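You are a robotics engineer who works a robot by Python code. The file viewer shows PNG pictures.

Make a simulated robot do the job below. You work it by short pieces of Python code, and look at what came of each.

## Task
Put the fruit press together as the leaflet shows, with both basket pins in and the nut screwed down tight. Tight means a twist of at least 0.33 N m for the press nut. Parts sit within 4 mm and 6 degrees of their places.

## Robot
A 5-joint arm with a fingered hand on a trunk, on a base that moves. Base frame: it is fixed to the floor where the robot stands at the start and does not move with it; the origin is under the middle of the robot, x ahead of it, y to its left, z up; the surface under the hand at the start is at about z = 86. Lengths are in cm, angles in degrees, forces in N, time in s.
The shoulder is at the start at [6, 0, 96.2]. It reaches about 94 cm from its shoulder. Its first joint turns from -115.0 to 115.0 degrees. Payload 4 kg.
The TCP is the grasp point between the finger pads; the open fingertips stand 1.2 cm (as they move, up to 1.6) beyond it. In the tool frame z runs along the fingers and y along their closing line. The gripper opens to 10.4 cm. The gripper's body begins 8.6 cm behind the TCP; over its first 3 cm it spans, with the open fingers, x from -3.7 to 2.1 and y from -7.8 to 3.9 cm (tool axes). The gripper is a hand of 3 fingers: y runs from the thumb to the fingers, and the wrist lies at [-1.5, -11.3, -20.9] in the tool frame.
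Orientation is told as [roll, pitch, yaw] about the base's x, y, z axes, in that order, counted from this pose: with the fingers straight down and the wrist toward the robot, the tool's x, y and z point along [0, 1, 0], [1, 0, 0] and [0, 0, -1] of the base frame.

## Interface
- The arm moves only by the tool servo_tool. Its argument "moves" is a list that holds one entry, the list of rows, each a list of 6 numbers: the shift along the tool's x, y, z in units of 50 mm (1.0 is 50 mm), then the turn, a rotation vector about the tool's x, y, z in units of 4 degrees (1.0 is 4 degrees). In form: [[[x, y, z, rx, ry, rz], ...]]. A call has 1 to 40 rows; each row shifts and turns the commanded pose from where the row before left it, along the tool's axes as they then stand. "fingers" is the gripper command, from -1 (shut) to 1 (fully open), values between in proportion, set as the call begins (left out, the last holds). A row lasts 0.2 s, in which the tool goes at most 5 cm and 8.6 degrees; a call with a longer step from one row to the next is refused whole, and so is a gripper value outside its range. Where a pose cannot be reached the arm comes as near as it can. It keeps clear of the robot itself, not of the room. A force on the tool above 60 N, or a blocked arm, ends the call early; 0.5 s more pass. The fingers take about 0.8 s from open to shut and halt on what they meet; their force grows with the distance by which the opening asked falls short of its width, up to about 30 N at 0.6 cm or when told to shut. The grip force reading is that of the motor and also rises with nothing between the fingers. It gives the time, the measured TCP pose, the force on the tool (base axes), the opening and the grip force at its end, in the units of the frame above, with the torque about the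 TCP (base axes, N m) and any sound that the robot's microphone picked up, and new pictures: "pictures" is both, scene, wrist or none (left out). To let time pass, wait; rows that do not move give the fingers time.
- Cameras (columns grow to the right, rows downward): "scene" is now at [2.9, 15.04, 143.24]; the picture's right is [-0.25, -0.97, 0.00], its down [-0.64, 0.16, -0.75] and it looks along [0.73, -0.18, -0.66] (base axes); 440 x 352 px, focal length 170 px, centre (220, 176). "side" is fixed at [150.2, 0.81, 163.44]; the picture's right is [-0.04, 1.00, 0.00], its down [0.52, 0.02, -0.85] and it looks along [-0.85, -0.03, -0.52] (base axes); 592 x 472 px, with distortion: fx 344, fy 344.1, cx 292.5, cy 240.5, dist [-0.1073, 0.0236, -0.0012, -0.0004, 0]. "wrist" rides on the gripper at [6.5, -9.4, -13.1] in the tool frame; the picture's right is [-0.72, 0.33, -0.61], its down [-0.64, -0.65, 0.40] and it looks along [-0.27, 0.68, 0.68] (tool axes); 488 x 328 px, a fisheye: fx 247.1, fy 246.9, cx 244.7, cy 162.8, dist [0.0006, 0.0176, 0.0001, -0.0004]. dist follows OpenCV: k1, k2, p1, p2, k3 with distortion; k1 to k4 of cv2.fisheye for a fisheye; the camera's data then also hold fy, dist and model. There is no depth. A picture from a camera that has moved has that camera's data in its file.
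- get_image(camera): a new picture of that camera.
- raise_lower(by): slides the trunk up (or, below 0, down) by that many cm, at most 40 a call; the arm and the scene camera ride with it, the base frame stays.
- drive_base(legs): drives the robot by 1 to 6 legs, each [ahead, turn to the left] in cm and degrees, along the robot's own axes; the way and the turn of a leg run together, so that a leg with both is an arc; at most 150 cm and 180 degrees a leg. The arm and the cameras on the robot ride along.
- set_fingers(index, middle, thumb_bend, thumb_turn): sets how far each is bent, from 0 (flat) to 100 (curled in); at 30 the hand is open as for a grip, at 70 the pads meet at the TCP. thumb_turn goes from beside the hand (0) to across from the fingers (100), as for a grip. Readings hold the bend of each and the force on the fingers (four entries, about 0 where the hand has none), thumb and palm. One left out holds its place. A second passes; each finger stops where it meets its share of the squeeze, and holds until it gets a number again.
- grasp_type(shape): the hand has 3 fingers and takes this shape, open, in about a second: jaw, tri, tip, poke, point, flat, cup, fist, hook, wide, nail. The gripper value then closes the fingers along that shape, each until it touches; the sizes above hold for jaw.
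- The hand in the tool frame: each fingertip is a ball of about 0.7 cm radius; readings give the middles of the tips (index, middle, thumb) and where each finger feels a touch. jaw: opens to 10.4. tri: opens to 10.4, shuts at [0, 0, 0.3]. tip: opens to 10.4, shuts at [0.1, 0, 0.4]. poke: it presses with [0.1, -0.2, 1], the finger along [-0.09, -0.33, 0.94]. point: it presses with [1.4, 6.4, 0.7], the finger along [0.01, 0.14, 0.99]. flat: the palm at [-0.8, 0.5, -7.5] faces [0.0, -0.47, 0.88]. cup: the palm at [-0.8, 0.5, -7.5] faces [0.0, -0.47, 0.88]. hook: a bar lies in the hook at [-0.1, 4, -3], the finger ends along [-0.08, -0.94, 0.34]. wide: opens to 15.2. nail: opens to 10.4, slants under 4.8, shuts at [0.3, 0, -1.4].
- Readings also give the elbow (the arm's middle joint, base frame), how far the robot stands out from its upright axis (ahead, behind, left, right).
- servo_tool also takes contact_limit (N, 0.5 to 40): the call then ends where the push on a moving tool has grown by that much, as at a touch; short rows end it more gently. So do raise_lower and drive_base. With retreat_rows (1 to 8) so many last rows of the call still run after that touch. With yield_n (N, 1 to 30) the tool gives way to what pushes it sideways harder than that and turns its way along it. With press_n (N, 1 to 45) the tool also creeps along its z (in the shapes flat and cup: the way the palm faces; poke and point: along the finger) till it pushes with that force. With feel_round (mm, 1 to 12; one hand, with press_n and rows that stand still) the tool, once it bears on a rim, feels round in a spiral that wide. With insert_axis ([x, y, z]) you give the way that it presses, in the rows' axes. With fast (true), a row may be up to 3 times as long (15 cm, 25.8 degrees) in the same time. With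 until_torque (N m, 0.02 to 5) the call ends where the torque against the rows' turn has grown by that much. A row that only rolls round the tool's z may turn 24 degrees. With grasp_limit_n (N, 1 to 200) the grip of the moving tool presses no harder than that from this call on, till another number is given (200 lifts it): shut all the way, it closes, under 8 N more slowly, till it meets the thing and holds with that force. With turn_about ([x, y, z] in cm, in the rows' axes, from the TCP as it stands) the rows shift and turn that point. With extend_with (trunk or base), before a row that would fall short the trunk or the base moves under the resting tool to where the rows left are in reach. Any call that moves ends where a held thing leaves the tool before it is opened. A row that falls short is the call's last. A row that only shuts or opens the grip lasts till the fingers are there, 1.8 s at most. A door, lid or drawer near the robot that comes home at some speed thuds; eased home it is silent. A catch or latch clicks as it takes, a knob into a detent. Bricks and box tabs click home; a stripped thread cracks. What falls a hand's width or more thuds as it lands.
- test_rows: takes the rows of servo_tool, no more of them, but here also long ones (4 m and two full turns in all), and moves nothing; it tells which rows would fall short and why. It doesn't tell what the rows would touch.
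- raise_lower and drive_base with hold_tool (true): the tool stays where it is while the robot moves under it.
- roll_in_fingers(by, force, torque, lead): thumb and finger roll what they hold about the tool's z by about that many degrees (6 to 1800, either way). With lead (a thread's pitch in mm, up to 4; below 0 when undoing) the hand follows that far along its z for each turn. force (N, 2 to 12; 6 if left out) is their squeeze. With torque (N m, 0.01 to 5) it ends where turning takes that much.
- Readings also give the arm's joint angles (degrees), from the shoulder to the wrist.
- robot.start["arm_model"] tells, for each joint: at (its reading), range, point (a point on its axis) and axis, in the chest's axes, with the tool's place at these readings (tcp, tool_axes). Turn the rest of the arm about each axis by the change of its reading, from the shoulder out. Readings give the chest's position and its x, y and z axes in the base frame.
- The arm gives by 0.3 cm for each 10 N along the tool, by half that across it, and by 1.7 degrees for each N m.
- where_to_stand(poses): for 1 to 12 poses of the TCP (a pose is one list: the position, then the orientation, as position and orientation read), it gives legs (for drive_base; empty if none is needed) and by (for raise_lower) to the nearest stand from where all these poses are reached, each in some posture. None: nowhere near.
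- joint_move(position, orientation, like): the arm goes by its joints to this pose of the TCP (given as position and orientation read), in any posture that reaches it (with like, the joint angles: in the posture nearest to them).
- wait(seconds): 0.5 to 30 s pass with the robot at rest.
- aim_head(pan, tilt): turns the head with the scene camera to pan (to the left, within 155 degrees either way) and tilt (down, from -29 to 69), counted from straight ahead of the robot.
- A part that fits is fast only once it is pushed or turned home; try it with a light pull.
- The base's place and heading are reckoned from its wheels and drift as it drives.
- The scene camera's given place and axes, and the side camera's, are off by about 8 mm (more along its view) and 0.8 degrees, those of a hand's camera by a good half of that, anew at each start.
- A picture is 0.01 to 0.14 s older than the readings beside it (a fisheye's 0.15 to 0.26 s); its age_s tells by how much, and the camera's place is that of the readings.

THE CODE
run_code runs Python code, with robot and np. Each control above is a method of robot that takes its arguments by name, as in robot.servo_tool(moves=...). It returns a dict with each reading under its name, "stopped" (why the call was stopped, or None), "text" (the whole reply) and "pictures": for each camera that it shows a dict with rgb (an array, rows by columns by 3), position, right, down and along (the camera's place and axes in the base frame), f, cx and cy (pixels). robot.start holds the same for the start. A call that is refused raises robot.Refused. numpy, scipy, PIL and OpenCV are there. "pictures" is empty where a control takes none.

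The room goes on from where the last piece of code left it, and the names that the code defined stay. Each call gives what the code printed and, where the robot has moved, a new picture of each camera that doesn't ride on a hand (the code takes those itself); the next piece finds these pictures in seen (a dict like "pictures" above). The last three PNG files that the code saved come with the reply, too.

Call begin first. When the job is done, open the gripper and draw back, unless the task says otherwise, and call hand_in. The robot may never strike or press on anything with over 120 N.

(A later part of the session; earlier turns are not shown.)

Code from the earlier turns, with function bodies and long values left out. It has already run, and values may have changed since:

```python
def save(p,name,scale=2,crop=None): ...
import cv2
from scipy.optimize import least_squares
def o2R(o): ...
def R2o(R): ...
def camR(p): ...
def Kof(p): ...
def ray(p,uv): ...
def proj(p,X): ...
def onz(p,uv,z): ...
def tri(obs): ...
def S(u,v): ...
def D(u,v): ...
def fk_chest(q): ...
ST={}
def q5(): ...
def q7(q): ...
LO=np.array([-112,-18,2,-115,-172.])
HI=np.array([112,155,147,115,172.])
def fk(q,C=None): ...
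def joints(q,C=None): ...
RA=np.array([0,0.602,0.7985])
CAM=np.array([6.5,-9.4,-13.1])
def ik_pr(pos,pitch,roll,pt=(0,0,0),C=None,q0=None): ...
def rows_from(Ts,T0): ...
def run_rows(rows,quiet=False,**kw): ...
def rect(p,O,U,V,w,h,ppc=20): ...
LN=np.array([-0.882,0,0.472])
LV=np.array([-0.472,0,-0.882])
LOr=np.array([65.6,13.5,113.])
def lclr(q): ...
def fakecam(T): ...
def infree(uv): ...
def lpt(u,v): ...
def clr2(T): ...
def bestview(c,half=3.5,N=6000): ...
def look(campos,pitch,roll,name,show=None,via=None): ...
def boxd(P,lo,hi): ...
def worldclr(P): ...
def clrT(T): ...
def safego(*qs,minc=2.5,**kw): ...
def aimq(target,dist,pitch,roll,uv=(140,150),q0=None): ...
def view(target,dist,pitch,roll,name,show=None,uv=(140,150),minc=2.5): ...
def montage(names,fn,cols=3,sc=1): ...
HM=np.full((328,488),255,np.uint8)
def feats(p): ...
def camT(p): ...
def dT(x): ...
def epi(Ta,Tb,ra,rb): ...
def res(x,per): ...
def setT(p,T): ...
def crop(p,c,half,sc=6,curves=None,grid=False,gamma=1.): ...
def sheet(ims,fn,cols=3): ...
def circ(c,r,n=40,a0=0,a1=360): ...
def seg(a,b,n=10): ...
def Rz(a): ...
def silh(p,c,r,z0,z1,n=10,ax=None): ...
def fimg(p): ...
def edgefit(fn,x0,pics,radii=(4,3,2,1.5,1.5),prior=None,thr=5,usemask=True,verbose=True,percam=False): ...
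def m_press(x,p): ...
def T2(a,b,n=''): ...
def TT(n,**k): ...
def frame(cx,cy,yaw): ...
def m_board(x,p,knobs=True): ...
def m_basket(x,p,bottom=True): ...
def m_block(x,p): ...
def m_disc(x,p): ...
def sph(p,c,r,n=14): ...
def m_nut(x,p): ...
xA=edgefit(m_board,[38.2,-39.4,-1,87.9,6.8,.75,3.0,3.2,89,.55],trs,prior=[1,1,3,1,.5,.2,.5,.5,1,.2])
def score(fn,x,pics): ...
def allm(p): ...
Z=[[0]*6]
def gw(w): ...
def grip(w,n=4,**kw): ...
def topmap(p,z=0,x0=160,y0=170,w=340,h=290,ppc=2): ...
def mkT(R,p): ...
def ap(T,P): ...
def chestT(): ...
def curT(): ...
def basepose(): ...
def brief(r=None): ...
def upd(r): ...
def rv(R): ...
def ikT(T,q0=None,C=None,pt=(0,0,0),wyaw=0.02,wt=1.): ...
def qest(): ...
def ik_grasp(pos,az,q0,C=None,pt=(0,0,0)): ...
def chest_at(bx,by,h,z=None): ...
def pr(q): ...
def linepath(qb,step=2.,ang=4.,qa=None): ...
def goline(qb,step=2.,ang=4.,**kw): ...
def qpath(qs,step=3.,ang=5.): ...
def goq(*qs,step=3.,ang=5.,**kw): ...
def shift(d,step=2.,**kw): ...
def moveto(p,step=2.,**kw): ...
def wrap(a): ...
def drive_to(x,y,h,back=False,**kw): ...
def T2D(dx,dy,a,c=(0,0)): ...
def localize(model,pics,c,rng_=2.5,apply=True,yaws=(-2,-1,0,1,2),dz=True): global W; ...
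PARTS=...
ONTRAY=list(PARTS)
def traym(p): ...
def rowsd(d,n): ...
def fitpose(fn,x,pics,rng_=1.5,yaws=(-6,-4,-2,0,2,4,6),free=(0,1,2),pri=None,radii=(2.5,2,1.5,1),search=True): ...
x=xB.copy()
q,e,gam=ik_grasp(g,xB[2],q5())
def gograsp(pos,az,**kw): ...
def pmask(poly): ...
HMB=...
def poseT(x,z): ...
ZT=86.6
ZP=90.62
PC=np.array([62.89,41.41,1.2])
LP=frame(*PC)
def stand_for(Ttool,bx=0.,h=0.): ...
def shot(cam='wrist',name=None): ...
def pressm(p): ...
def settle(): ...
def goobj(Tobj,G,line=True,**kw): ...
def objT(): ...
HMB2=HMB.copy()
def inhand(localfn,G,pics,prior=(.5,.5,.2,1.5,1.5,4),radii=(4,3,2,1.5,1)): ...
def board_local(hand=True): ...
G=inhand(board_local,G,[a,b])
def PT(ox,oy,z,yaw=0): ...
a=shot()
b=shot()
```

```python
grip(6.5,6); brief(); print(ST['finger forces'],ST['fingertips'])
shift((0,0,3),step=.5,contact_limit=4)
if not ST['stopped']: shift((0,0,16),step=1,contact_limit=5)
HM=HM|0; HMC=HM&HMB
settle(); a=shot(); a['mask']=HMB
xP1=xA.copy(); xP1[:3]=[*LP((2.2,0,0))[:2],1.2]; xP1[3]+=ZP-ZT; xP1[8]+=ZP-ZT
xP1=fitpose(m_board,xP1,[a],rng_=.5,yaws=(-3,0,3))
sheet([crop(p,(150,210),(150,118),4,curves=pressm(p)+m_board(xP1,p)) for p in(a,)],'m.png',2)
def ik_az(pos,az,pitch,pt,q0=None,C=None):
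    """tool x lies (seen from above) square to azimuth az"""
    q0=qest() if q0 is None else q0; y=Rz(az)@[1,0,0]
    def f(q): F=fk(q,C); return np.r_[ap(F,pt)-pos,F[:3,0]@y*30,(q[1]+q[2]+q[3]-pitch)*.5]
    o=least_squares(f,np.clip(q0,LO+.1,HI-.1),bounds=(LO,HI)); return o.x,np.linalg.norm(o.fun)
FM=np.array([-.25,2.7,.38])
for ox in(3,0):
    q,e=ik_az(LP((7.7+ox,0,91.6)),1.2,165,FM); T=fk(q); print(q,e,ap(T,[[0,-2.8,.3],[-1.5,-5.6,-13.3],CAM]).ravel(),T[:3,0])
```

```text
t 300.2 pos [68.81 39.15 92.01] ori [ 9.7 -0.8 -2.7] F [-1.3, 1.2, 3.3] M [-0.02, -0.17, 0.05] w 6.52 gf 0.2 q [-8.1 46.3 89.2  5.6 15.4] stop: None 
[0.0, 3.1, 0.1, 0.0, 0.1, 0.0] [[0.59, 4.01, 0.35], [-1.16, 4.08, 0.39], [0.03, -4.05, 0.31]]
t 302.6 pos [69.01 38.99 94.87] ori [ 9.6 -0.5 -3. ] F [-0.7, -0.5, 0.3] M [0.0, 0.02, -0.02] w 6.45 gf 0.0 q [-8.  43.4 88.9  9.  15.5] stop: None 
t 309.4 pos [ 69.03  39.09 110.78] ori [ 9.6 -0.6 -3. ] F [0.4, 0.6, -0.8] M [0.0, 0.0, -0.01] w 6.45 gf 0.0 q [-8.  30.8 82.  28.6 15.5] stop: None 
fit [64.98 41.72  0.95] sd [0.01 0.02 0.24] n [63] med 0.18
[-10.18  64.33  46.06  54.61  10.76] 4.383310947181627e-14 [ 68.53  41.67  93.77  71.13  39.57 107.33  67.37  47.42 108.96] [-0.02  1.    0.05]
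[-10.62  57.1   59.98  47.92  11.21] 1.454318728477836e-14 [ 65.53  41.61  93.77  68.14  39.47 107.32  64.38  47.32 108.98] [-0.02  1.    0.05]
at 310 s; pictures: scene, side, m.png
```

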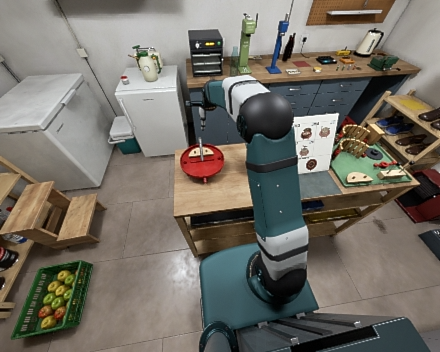

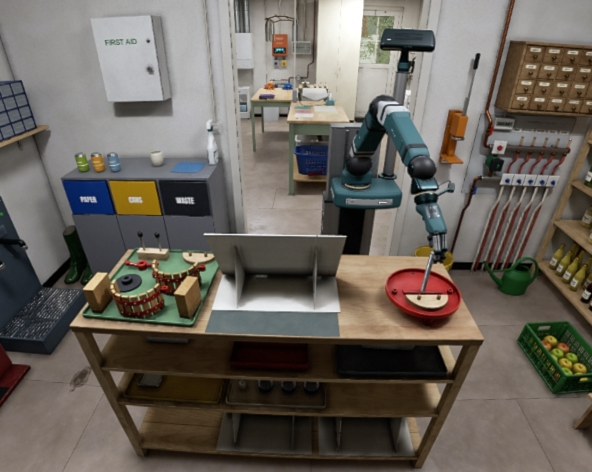

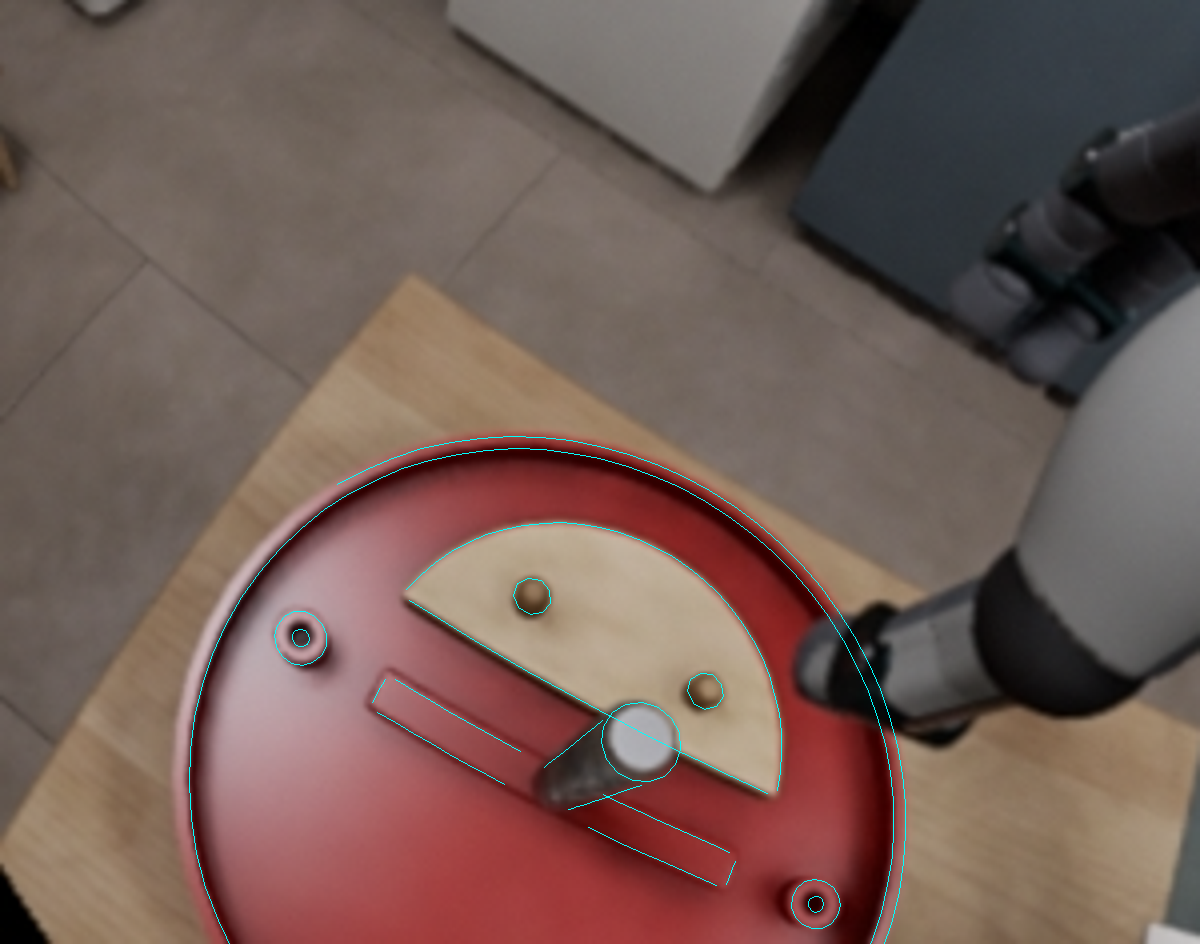

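```python
grip(4.0)
q,e=ik_az(LP((10.2,.27,111)),1.2,165,FM); goline(q)
q,e=ik_az(LP((10.2,.27,94)),1.2,165,FM); goline(q,step=1,contact_limit=4)
q,e=ik_az(LP((10.2,.27,91.7)),1.2,165,FM); goline(q,step=.25,contact_limit=2.5)
print(ap(curT(),FM)-LP((0,0,0)),ST['finger forces'],ST.get('touch'))
if not ST['stopped']:
    run_rows(rowsd(Rz(1.2)@[-3.0,-.36,0],24),contact_limit=4); print(ap(curT(),FM)-LP((0,0,0)),ST['finger forces'],ST.get('touch'))
a=shot(); save(a,'w.png',2.5)
```

```text
t 313.6 pos [ 70.53  41.95 112.57] ori [ 2.9 22.1  2.5] F [0.3, 0.2, 0.7] M [0.02, -0.03, 0.0] w 4.08 gf 0.2 q [-10.3  63.1  16.7  85.3  10.5] stop: None 
t 320.9 pos [70.9  42.21 95.32] ori [ 3.  22.4  2.7] F [-0.1, 0.4, 0.4] M [-0.02, 0.01, 0.0] w 4.08 gf 0.2 q [-10.5  62.1  46.5  56.6  10.7] stop: None 
NEW stopped in row 8 the force on the tool changed by as much as was asked; the commanded pose now lies on the row's line, as far along as the tool got
t 323.0 pos [70.7  42.1  93.93] ori [ 3.1 22.3  2.3] F [-0.1, 0.8, 1.1] M [-0.01, -0.06, 0.01] w 4.04 gf 0.1 q [-10.5  63.   47.4  54.7  11.1] stop: stopped in row 8: the force on the tool changed by as much as was asked; the commanded pose now lies on the row's line, as far along as the tool got 
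[10.17  0.55 92.54] [0.0, 1.5, 0.0, 0.1, 0.0, 0.0] [None, [-1.26, 4.46, -0.05], None]
at 323 s; pictures: scene, side, w.png
```

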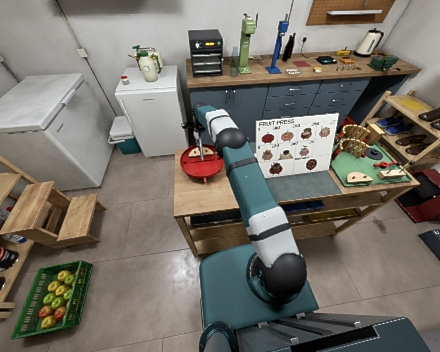

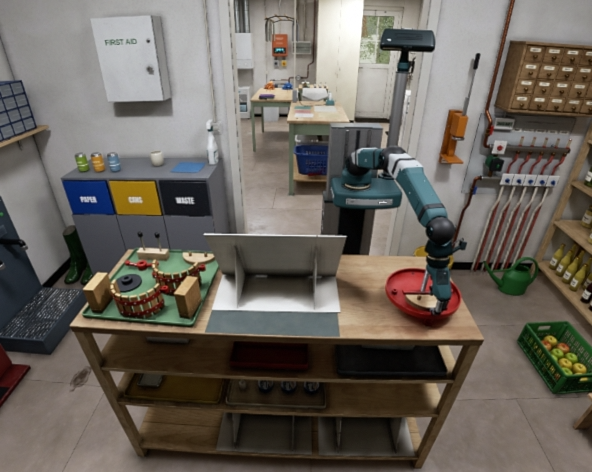

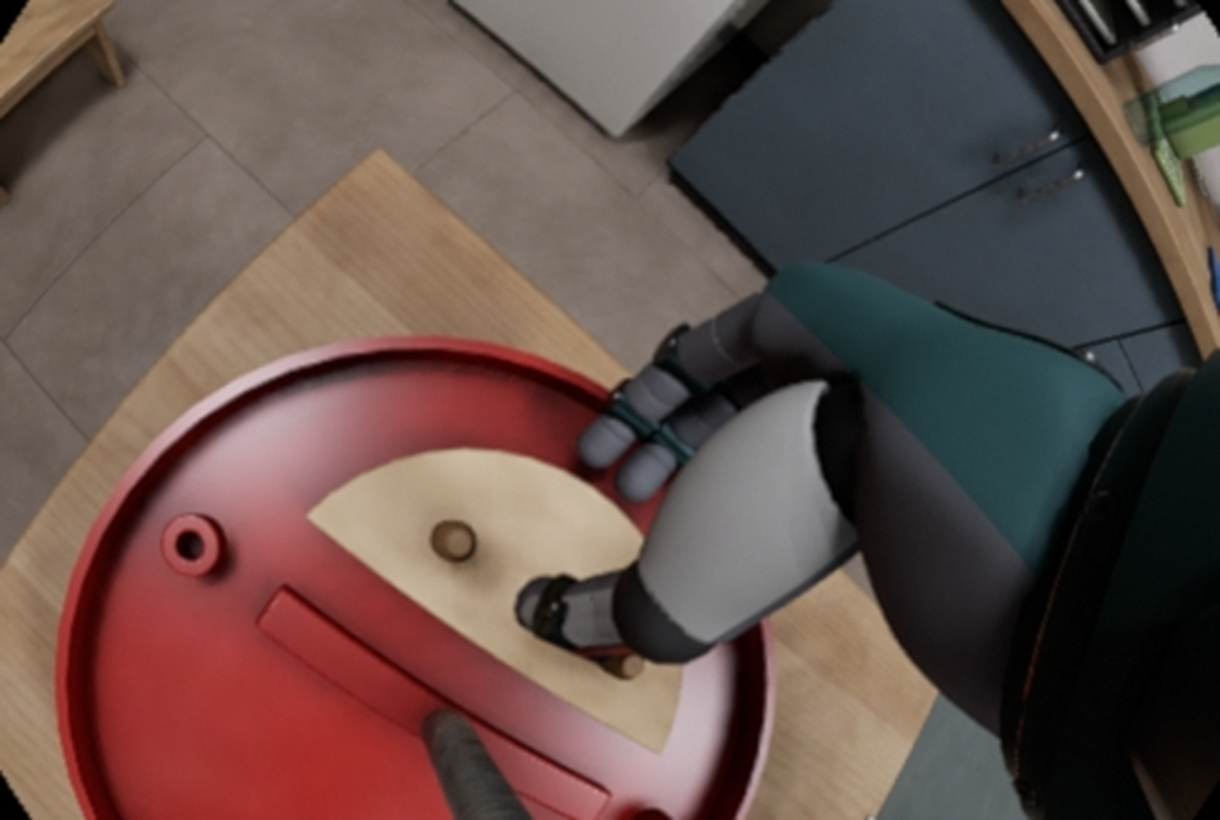

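```python
def rel(pt=FM): return (ap(curT(),pt)-LP((0,0,0)))@Rz(PC[2])
run_rows(rowsd((-1.0,-.25,-.8),10),contact_limit=3); print(rel(),ST['finger forces'],ST.get('touch'))
if not ST['stopped']:
    run_rows(rowsd(Rz(1.2)@[-2.0,-.15,0],20),contact_limit=4); print(rel(),ST['finger forces'],ST.get('touch'))
a=shot(); save(a,'w.png',2.5)
```

```text
t 325.2 pos [69.78 41.83 93.04] ori [ 3.  22.3  2.4] F [-1.8, 1.0, 0.5] M [-0.01, -0.09, 0.05] w 4.1 gf 0.1 q [-10.4  60.8  52.9  51.3  11. ] stop: None 
[ 9.25  0.09 91.65] [0.0, 2.1, 0.1, 0.0, 0.0, 0.0] [None, [-1.23, 5.09, -1.1], None]
NEW stopped in row 20 the force on the tool changed by as much as was asked; the commanded pose now lies on the row's line, as far along as the tool got
t 330.2 pos [68.18 41.77 93.01] ori [ 3.2 22.2  2.2] F [3.5, 0.1, -0.6] M [0.03, -0.03, -0.01] w 4.16 gf 0.1 q [-10.5  56.8  60.7  47.4  11.2] stop: stopped in row 20: the force on the tool changed by as much as was asked; the commanded pose now lies on the row's line, as far along as the tool got 
[ 7.65  0.06 91.63] [2.1, 1.9, 0.0, 0.1, 0.0, 0.1] [[0.52, 2.28, 0.61], [-0.95, 2.21, 0.6], None]
at 330 s; pictures: scene, side, w.png
```

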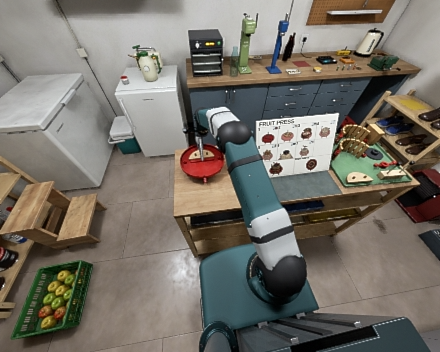

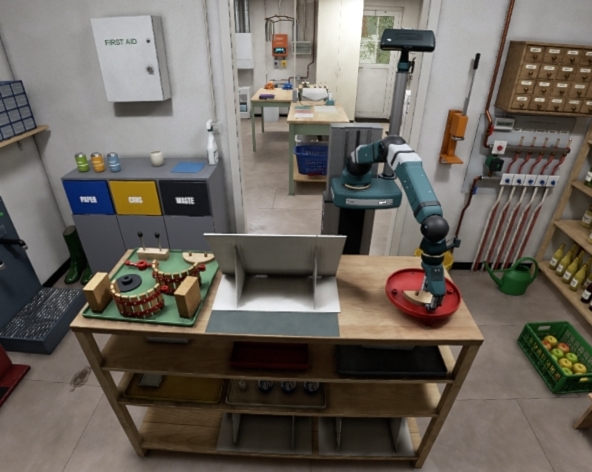

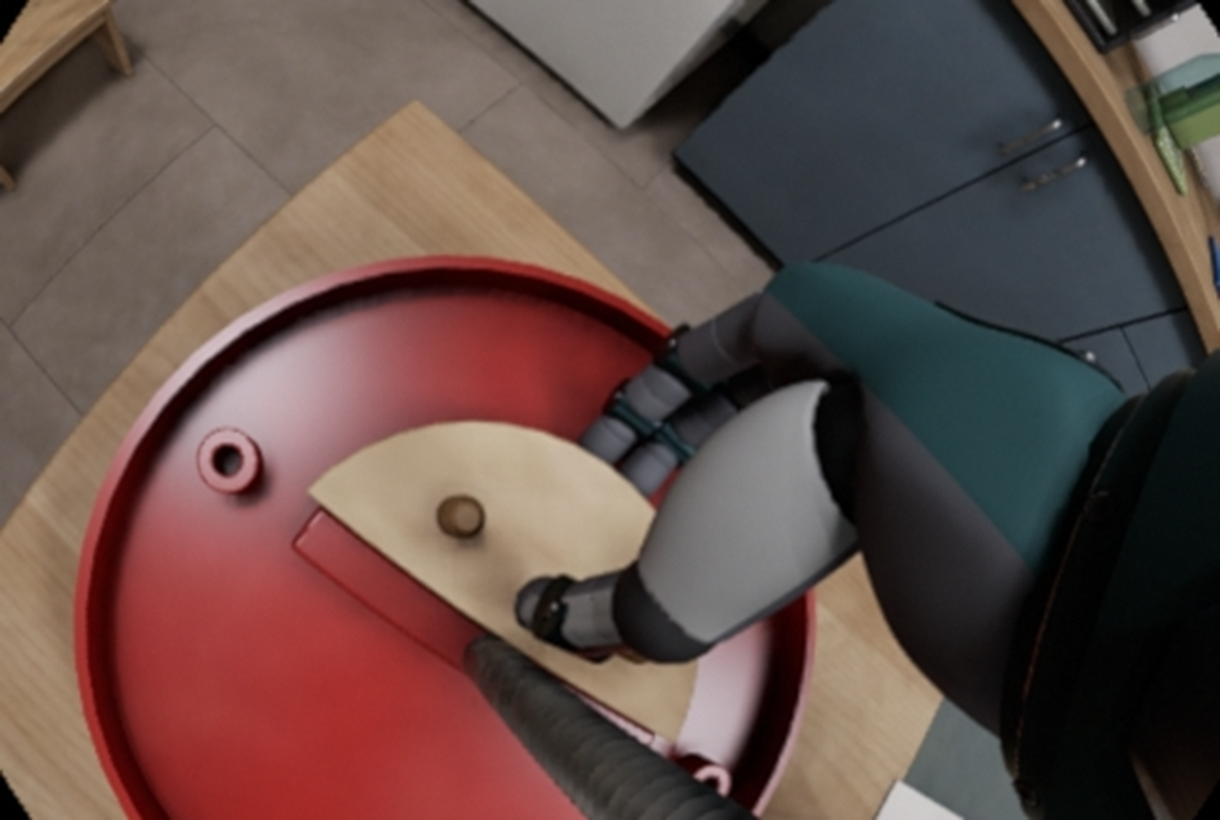

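```python
run_rows(rowsd((.5,0,.4),3),quiet=True); shift((0,0,4),step=1,contact_limit=4,quiet=True); 
q,e=ik_pr(np.array((67,41,113)),160,10); goline(q,step=1.5,contact_limit=6)
grip(10)
a=view((62.9,41.4,92),35,165,0,'c1'); b=view((62.9,41.4,92),38,172,75,'c2')
localize(pressm,[a,b],PC[:2],rng_=.5,yaws=(0,))
xP1[:2]=PC[:2]
xP1=fitpose(m_board,xP1,[a,b],rng_=.5,yaws=(-3,0,3)); print('rel',(xP1[:3]-PC)@Rz(PC[2]))
sheet([crop(p,(62.9,41.4,92),95,4,curves=pressm(p)+m_board(xP1,p)) for p in(a,b)],'m.png',2)
```

```text
t 340.1 pos [ 67.15  40.84 113.2 ] ori [ 3.4 17.4  3.3] F [-0.4, 0.2, 0.1] M [0.01, 0.01, -0.05] w 4.06 gf 0.0 q [-10.1  40.7  56.8  62.6   9.8] stop: None 
fit [ 0.06 -0.12 -0.16 -0.06] sd [0.04 0.04 0.09 0.04] n [251, 253] med 0.2
base now [-2.54 25.37  1.18]
fit [62.87 41.56  0.99] sd [0.01 0.01 0.18] n [65, 59] med 0.17
rel [-0.02  0.15 -0.21]
at 351 s; pictures: scene, side, m.png
```

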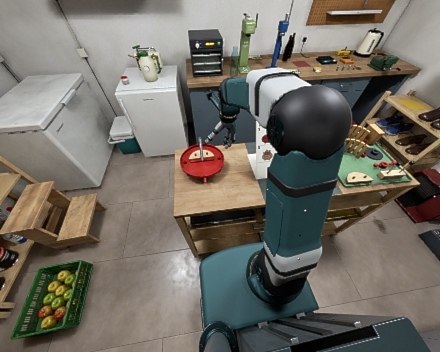

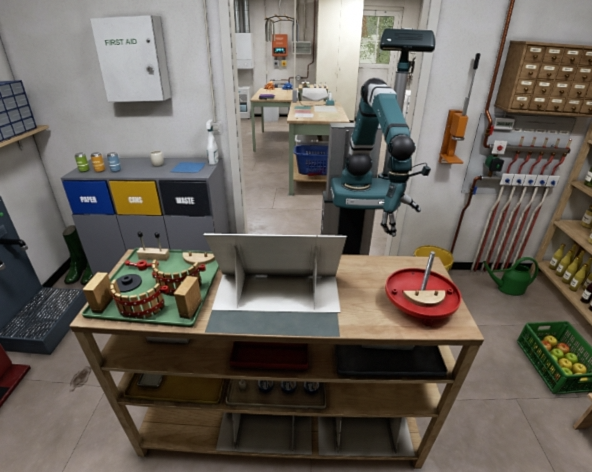

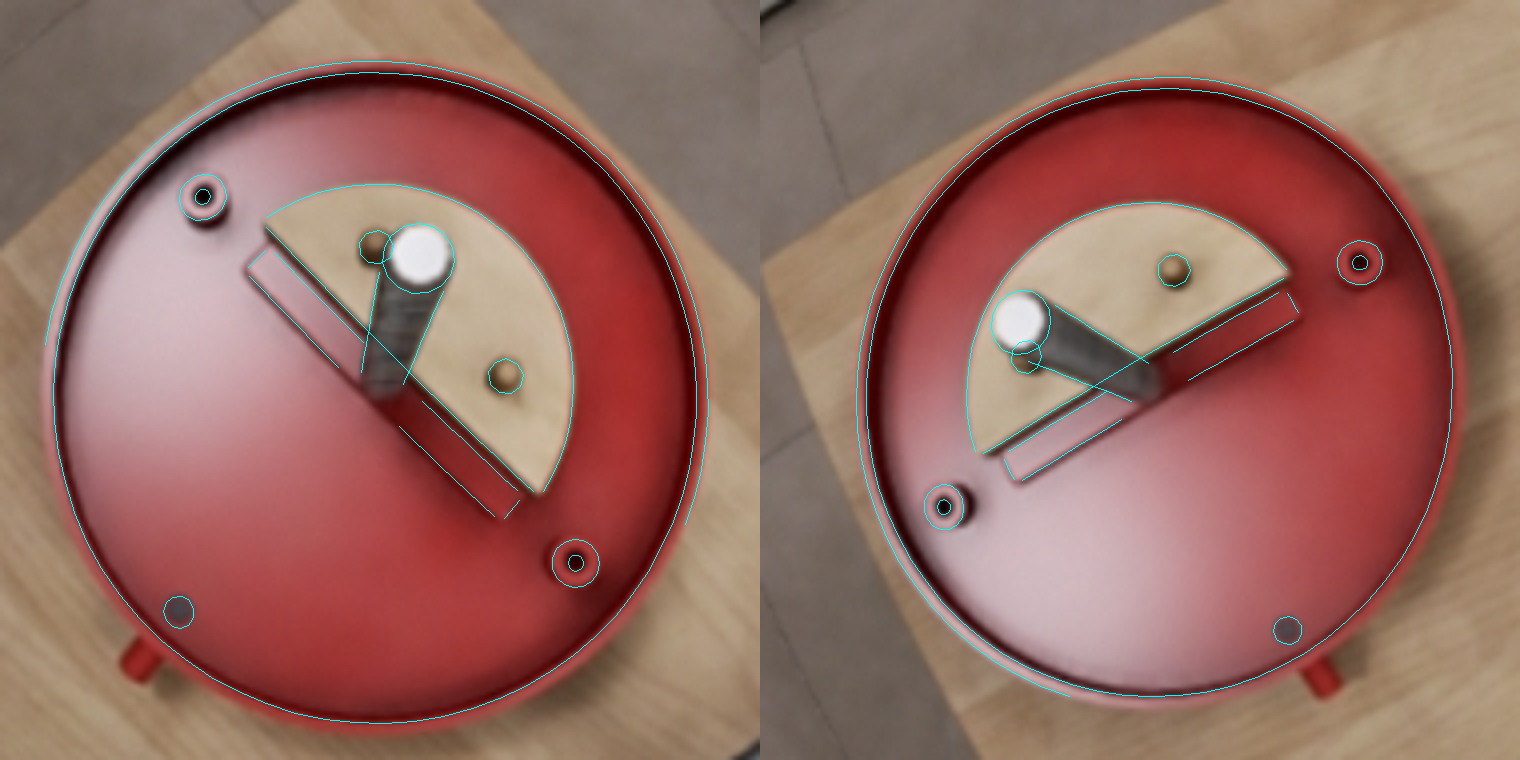

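```python
def leg(a,t):
    r=upd(robot.drive_base(legs=[[float(a),float(t)]])); assert not r['stopped'],r['stopped']
def turn_to(h,tol=.6):
    for i in range(3):
        e=wrap(h-basepose()[2])
        if abs(e)<tol: break
        leg(0,e)
def drive_to(x,y,h,back=False):
    b=basepose(); d=np.array([x,y])-b[:2]
    if np.linalg.norm(d)>.4:
        a=np.degrees(np.arctan2(d[1],d[0]))+(180 if back else 0); turn_to(a)
        b=basepose(); leg((np.array([x,y])-b[:2])@(Rz(b[2])[:2,0]),0)
    turn_to(h,1.5); print('base',basepose(),'t',ST['time'])
def home(z=121):
    C=chestT(); q,e=ik_pr(ap(C,(47,1.5,0))*[1,1,0]+[0,0,z],143,0); safego(q,minc=2)
home()
drive_to(-.5,-42,0)
a=view((54,-48,88),39,165,0,'a1'); b=view((54,-48,88),42,168,50,'a2')
localize(traym,[a,b],(55,-50),rng_=3.5)
xA=fitpose(m_board,xA,[a,b],search=False); PARTS['A']=(m_board,xA)
sheet([crop(p,(54,-48,90),(130,140),3,curves=traym(p),grid=True) for p in(a,b)],'m.png',2)
```

```text
t 355.2 pos [ 44.42  28.29 121.17] ori [0.4 0.1 1. ] F [-0.4, 0.3, -0.6] M [0.0, -0.03, -0.05] w 9.64 gf 0.0 q [  0.1 -15.3 120.6  37.7   0.5] stop: None 
base [ -0.77 -41.52  -0.02] t 367.2
fit [-0.18  1.72  0.46  0.05] sd [0.04 0.05 0.06 0.04] n [608, 605] med 0.2
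base now [ -0.54 -42.8   -0.57]
fit [ 38.16 -39.31  -2.49] sd [0.01 0.01 0.18] n [66, 66] med 0.16
at 373 s; pictures: scene, side, m.png
```

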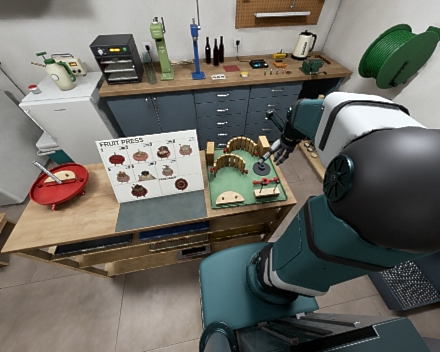

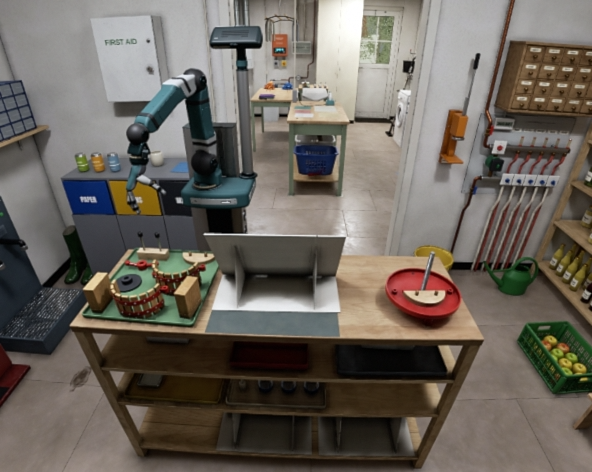

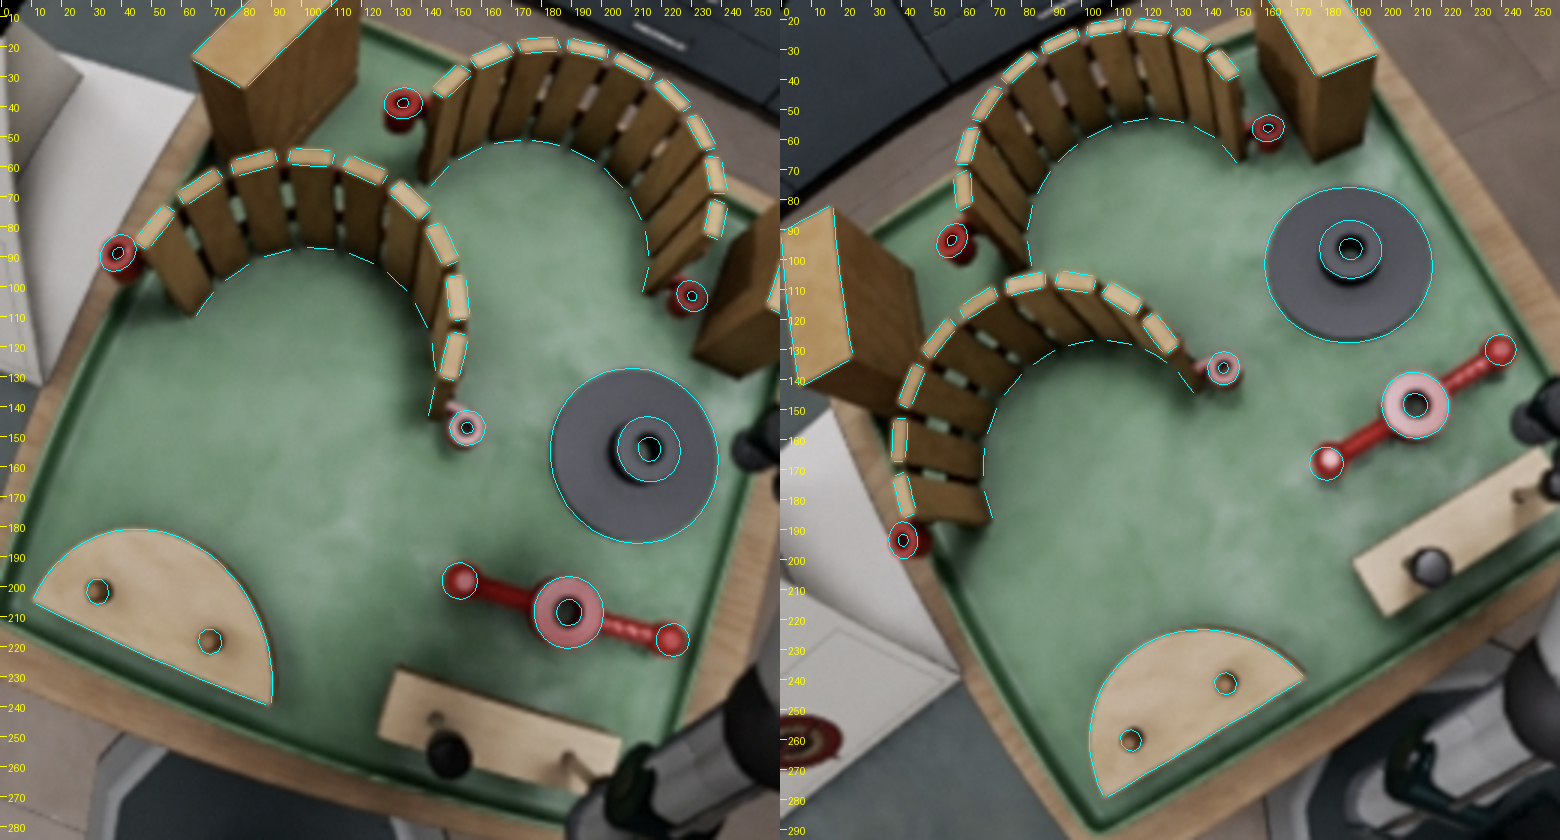

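```python
def handS(w=None,tips=True):
    w=ST['grip_width'] if w is None else w; h=w/2+.7; WR=np.array([-1.5,-11.3,-20.9])
    caps=[((0.3,-h*.7-1.6,-4.5),1.2,(0.5,-2.5,-8.5),1.9),((-.5,2.5,-7.5),2.3,(-1.2,-4,-11.5),3.),(WR+RA*9.5,3.3,WR+RA*6.5,3.3),(WR+RA*4,4.6,WR,5.2),((0,-6.3,-13.3),.7,(6.5,-9.4,-13.3),.7),((6.7,-9.9,-13.8),1.7,(7,-10.8,-14.8),1.7)]
    for x in(.7,-1.4): caps+=[((x,h*.6+3.3,-3),1.,(x,3,-7),1.1)]
    if tips:
        caps+=[((0,-h,.3),.95,(0.3,-h*.7-1.6,-4.5),1.2)]
        for x in(.6,-1.1): caps+=[((x,h,.4),.8,(x,h+1.3,-.6),.9),((x,h+1.3,-.6),.9,(x,h*.6+3.3,-3),1.)]
    return np.vstack([np.linspace(np.r_[a,ra],np.r_[b,rb],5) for a,ra,b,rb in caps])
def obst(P):
    D={'table':boxd(P,(34,-73,0),(79,56,86.6))}
    L=np.c_[(P-LOr)@LN,P[:,1],(P-LOr)@LV]; D['leaf']=np.minimum(boxd(L,(-1,-28.8,0),(0,14,31)),boxd(P,(62,-24,86),(70,9,106)))
    def loc(x): return (P-[x[0],x[1],0])@Rz(x[2])
    def cyl(c,r,z0,z1): return np.hypot(np.maximum(np.linalg.norm(P[:,:2]-c,axis=1)-r,0),np.maximum(np.maximum(z0-P[:,2],P[:,2]-z1),0))
    for k in ONTRAY:
        x=PARTS[k][1]
        if k in'LR': D[k]=boxd(loc(x),(-4.6,-1.85,86),(4.6,1.85,96.5))
        if k[0]=='K':
            Q=loc(x); rr=np.hypot(Q[:,0],Q[:,1]); dd=np.where(Q[:,0]>0,np.maximum(abs(rr-7.7)-.55,0),np.maximum(np.hypot(Q[:,0],abs(Q[:,1])-7.7)-.5,0))
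            D[k]=np.minimum(np.hypot(dd,np.maximum(Q[:,2]-95.85,0)),cyl(frame(*x[:3])((0,9.35,0))[:2],1,86,94.3))
    for k,c in PINS.items(): D[k]=cyl(c[:2],1,86,c[2])
    D['spindle']=cyl(PC[:2],.75,86,106.7); D['pan']=cyl(PC[:2],12.2,86,PRESSH[0])
    for i,(r_,z_) in enumerate(PRESSH[1]): D[f'stack{i}']=cyl(PC[:2],r_,86,z_)
    return D
PINS={'p1':np.array([40.95,-54.5,98.3]),'p2':np.array([40.7,-61.7,98.3])}; PRESSH=[92.1,[]]
def clear(Ts,w=None,tips=True,skip=(),extra=None):
    S_=handS(w,tips); 
    if extra is not None: S_=np.vstack([S_,extra])
    P_=np.vstack([ap(T,S_[:,:3]) for T in Ts]); r_=np.tile(S_[:,3],len(Ts))
    return {k:round(float((v-r_).min()),1) for k,v in obst(P_).items() if k not in skip and (v-r_).min()<5}
def safego(*qs,minc=2.,extra=None,**kw):
    c=clear(qpath(qs),extra=extra); assert min(list(c.values())+[9])>=minc,('clearance',c); return goq(*qs,**kw)
LA=frame(*xA[:3]); tgt=LA((4.6,0,0)); grip(1.0)
q,e=ik_pr(np.r_[tgt[:2],104],143,0); print(q,e); safego(q)
moveto(np.r_[tgt[:2],90.5],contact_limit=5); run_rows(rowsd((0,0,-1.6),10),contact_limit=2.5)
upd(robot.servo_tool(moves=[Z*4],press_n=4)); upd(robot.servo_tool(moves=[rowsd((3.5,-.5,0),12)],press_n=4)); brief(); print(ST['finger forces'])
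shift((0,0,6),quiet=True)
q,e=ik_pr(np.array((48,-46,102)),155,0); goline(q); settle(); a=shot()
x=xA.copy(); x[:2]+=[3,-.4]; xA2=fitpose(m_board,x,[a],rng_=1)
LA=frame(*xA2[:3]); qf,e,gam=ik_grasp(LA((3.8,2.0,88)),xA2[2]+180,[0,60,70,87,-165]); print(qf,e,gam,clear([fk(qf)],7))
sheet([crop(a,(45,-40,88),(130,120),4,curves=m_board(xA2,a))],'m.png')
```

```text
[ -3.66  -8.11 145.08   6.03   0.  ] 3.238777613874775e-10
t 379.1 pos [ 42.84 -39.49 104.01] ori [0.1 0.2 3.2] F [-0.8, -0.5, -0.7] M [-0.01, 0.0, -0.03] w 0.92 gf 0.0 q [ -3.7  -7.6 144.5   6.3   0.2] stop: None 
Traceback (most recent call last):
  File "code42", line 35, in <module>
    moveto(np.r_[tgt[:2],90.5],contact_limit=5); run_rows(rowsd((0,0,-1.6),10),contact_limit=2.5)
    ~~~~~~^^^^^^^^^^^^^^^^^^^^^^^^^^^^^^^^^^^^^
  File "code23", line 67, in moveto
    def moveto(p,step=2.,**kw): return shift(np.array(p,float)-curT()[:3,3],step,**kw)
                                       ~~~~~^^^^^^^^^^^^^^^^^^^^^^^^^^^^^^^^^^^^^^^^^^
  File "code23", line 66, in shift
    T=curT(); T[:3,3]+=d; q,e=ikT(T,qest()); assert e[0]<.2 and e[1]<1,(q,e); return goline(q,step=step,**kw)
                                                    ^^^^^^^^^^^^^^^^^^
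AssertionError: (array([ -3.69,  18.44, 147.  , -20.37,  -0.18]), array([0.21, 1.87, 0.27]))
at 379 s; pictures: scene, side
```

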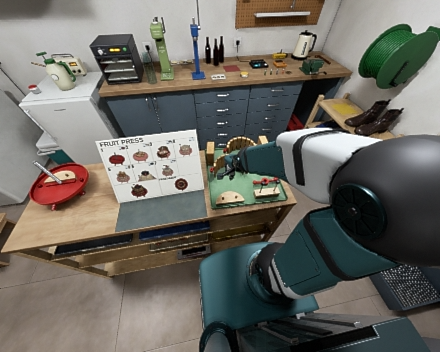

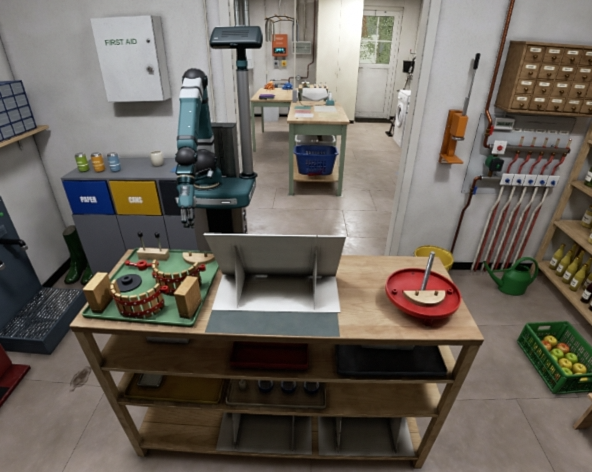

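```python
tgt=LA((3.2,0,0))
q,e=ik_pr(np.r_[tgt[:2],91],157,0); print(q,e); goline(q,contact_limit=5)
run_rows(rowsd((0,0,-2),13),contact_limit=2.5); print(ST['finger forces'])
def dn(): return [float(v) for v in curT()[:3,:3].T@[0,0,-1]]
upd(robot.servo_tool(moves=[Z*4],press_n=4,insert_axis=dn())); upd(robot.servo_tool(moves=[rowsd((3.5,-.3,0),12)],press_n=4,insert_axis=dn())); brief(); print(ST['finger forces'])
shift((0,0,6),quiet=True)
q,e=ik_pr(np.array((47,-46,102)),160,0); goline(q); settle(); a=shot()
x=xA.copy(); x[:2]+=[3,-.3]; xA2=fitpose(m_board,x,[a],rng_=1)
LA=frame(*xA2[:3]); qf,e,gam=ik_grasp(LA((3.8,2.0,88)),xA2[2]+180,[0,60,70,87,-165]); print(qf,e,gam,clear([fk(qf)],7))
sheet([crop(a,(45,-40,88),(130,120),4,curves=m_board(xA2,a))],'m.png')
```

```text
[ -3.89  16.61 141.72  -1.33   0.  ] 3.8263897345803626e-14
t 384.8 pos [ 41.53 -39.26  90.91] ori [ 0.1 13.7  3.4] F [-0.1, -1.0, 0.1] M [-0.03, 0.0, -0.02] w 0.92 gf 0.0 q [ -4.   17.  141.4  -1.7   0.4] stop: None 
t 387.3 pos [ 41.66 -39.13  89.76] ori [ 0.1 13.6  3.4] F [-0.2, 0.1, 0.8] M [0.03, 0.04, 0.01] w 1.0 gf 0.0 q [ -4.   19.2 141.4  -4.    0.5] stop: stopped in row 10: the force on the tool changed by as much as was asked; the commanded pose now lies on the row's line, as far along as the tool got 
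[0.6, 0.1, 0.0, 0.1, 0.0, 0.0]
t 391.1 pos [ 45.11 -39.47  89.74] ori [ 0.1 13.7  3. ] F [-0.6, 0.7, 3.5] M [0.04, -0.02, 0.01] w 1.1 gf 0.1 q [ -3.5  22.4 135.   -0.8  -0.1] stop: None 
[3.6, 0.1, 0.0, 0.0, 0.0, 0.0]
t 394.6 pos [ 47.07 -46.14 101.81] ori [-0.1 16.6 -6. ] F [0.1, -0.2, 0.0] M [0.01, 0.02, 0.02] w 1.11 gf 0.0 q [  5.9   8.3 125.9  25.4  -0.3] stop: None 
fit [ 41.1  -39.24  -6.78] sd [0.01 0.01 0.18] n [66] med 0.12
[ -12.27   48.87   93.56   77.03 -156.32] 6.449490515306556e-14 14.787090134322318 {'table': -0.1, 'leaf': 0.9, 'K1': 3.0}
at 395 s; pictures: scene, side, m.png
```

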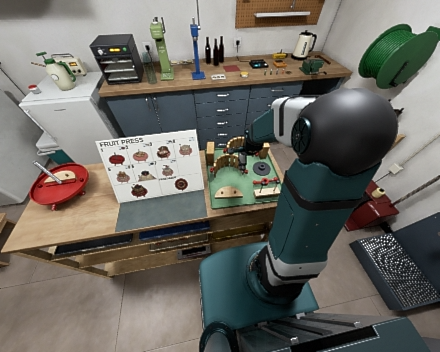

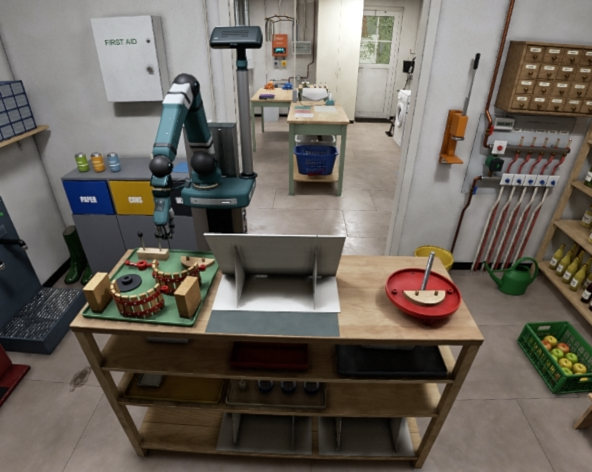

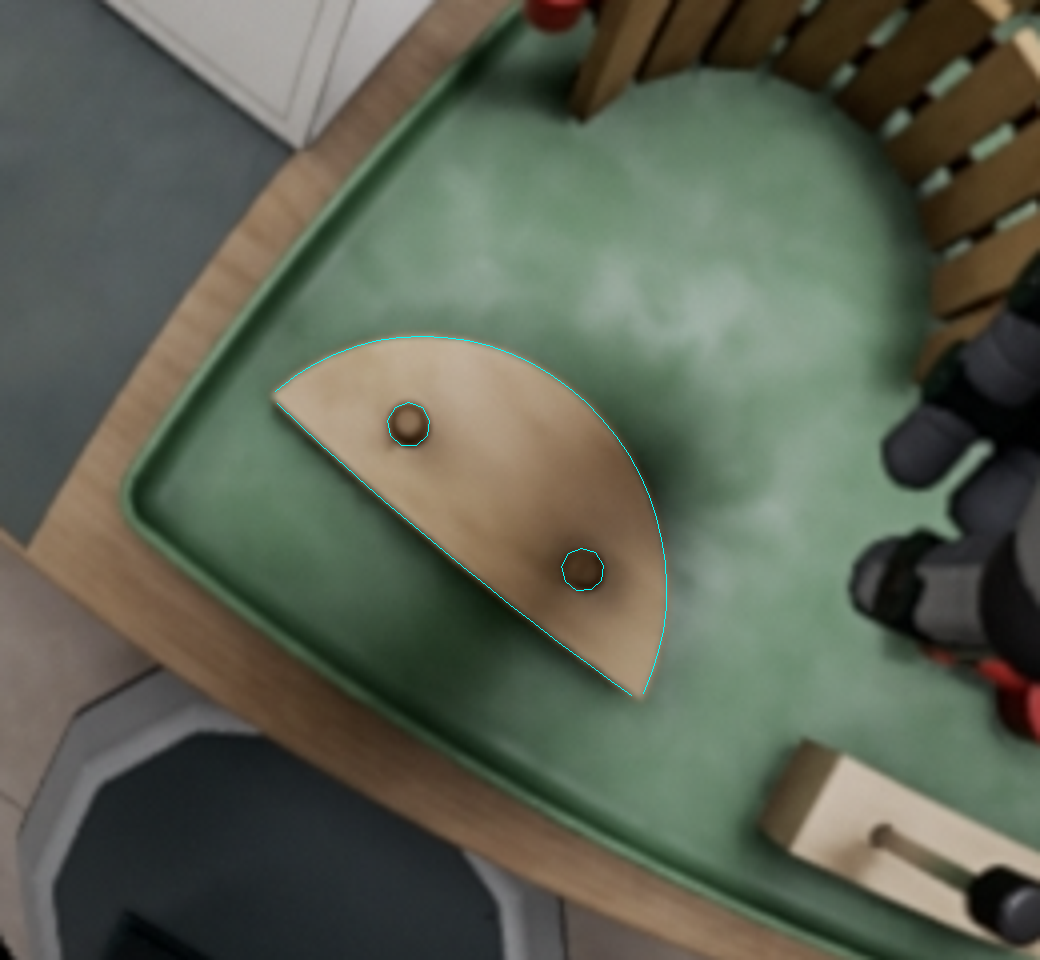

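```python
xA=xA2; PARTS['A']=(m_board,xA); bp=basepose()
for h in(0,30,50):
    for da in(0,3):
        C=chest_at(bp[0],bp[1],h)
        qf,e,gam=ik_grasp(LA((3.75,2.0,88)),xA[2]+180+da,[h,60,70,87,-165],C); print(h,da,qf,round(gam,1),clear([fk(qf,C)],7),clear([T2D(0,0,0)@mkT(np.eye(3),(-5,-2,14))@fk(qf,C)],7))
```

```text
0 0 [ -11.32   48.89   93.38   77.02 -157.11] 14.3 {'table': -0.1, 'leaf': 1.1, 'K1': 3.0} {}
0 3 [ -11.02   48.04   94.5    75.97 -161.34] 11.5 {'table': -0.0, 'leaf': 1.7, 'K1': 3.3} {}
30 0 [  23.53   48.3    93.65   76.24 -163.32] 10.2 {'table': 0.0, 'leaf': 2.3, 'K1': 3.2} {}
30 3 [  23.85   47.67   94.49   75.51 -167.53] 7.6 {'table': 0.1, 'leaf': 2.7, 'K1': 3.5} {}
50 0 [  46.17   49.32   91.08   77.35 -166.67] 8.1 {'table': 0.0, 'leaf': 2.9, 'K1': 3.4} {}
50 3 [  46.49   48.8    91.78   76.77 -170.85] 5.5 {'table': 0.1, 'leaf': 3.3, 'K1': 3.6} {}
at 395 s; pictures: none, as the robot has not moved
```

```python
moveto((42,-42,112),quiet=True); grip(7.1)
upd(robot.drive_base(legs=[[0,30]],hold_tool=True)); brief(); print(basepose())
q1,e=ik_pr(np.array((42,-42,110)),175,0); q2,e=ik_pr(np.array((42,-42,110)),185,-163); q3,e,gam=ik_grasp(LA((3.75,2.0,102)),xA[2]+180,q2); print(q1,q2,q3)
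safego(q1,quiet=True); settle(); a=shot(); a['mask']=HMC
safego(q2,q3,ang=7); settle(); b=shot(); b['mask']=HMC
localize(traym,[a,b],(50,-45),rng_=1)
xA=fitpose(m_board,xA,[a,b],search=False); PARTS['A']=(m_board,xA); LA=frame(*xA[:3])
sheet([crop(p,(160,164),(160,164),2.5,curves=traym(p)) for p in(a,b)],'m.png',2)
```

```text
NEW cut short leg 1
t 400.3 pos [ 42.12 -42.1  112.11] ori [-0.4 16.7 -0.7] F [0.5, 0.0, -0.2] M [-0.01, 0.04, 0.06] w 7.19 gf 0.0 q [  5.5  -9.2 126.3  42.6  -1.1] stop: None 
[ -0.45 -43.02   4.23]
[  5.38   2.18 117.27  55.55   0.  ] [  -0.9    -1.61  121.61   65.01 -163.  ] [  -7.12   33.62   93.55   92.1  -157.25]
t 409.0 pos [ 45.23 -37.64 102.14] ori [ 14.1  -0.1 173. ] F [-0.1, -0.2, 0.1] M [-0.05, 0.0, 0.02] w 7.19 gf 0.0 q [  -7.    33.8   93.    92.5 -157.3] stop: None 
fit [ 0.01 -0.03 -0.03 -0.18] sd [0.04 0.05 0.07 0.04] n [340, 132] med 0.21
base now [ -0.46 -43.02   4.15]
fit [ 41.26 -39.18  -6.81] sd [0.01 0.02 0.2 ] n [66, 37] med 0.22
at 410 s; pictures: scene, side, m.png
```

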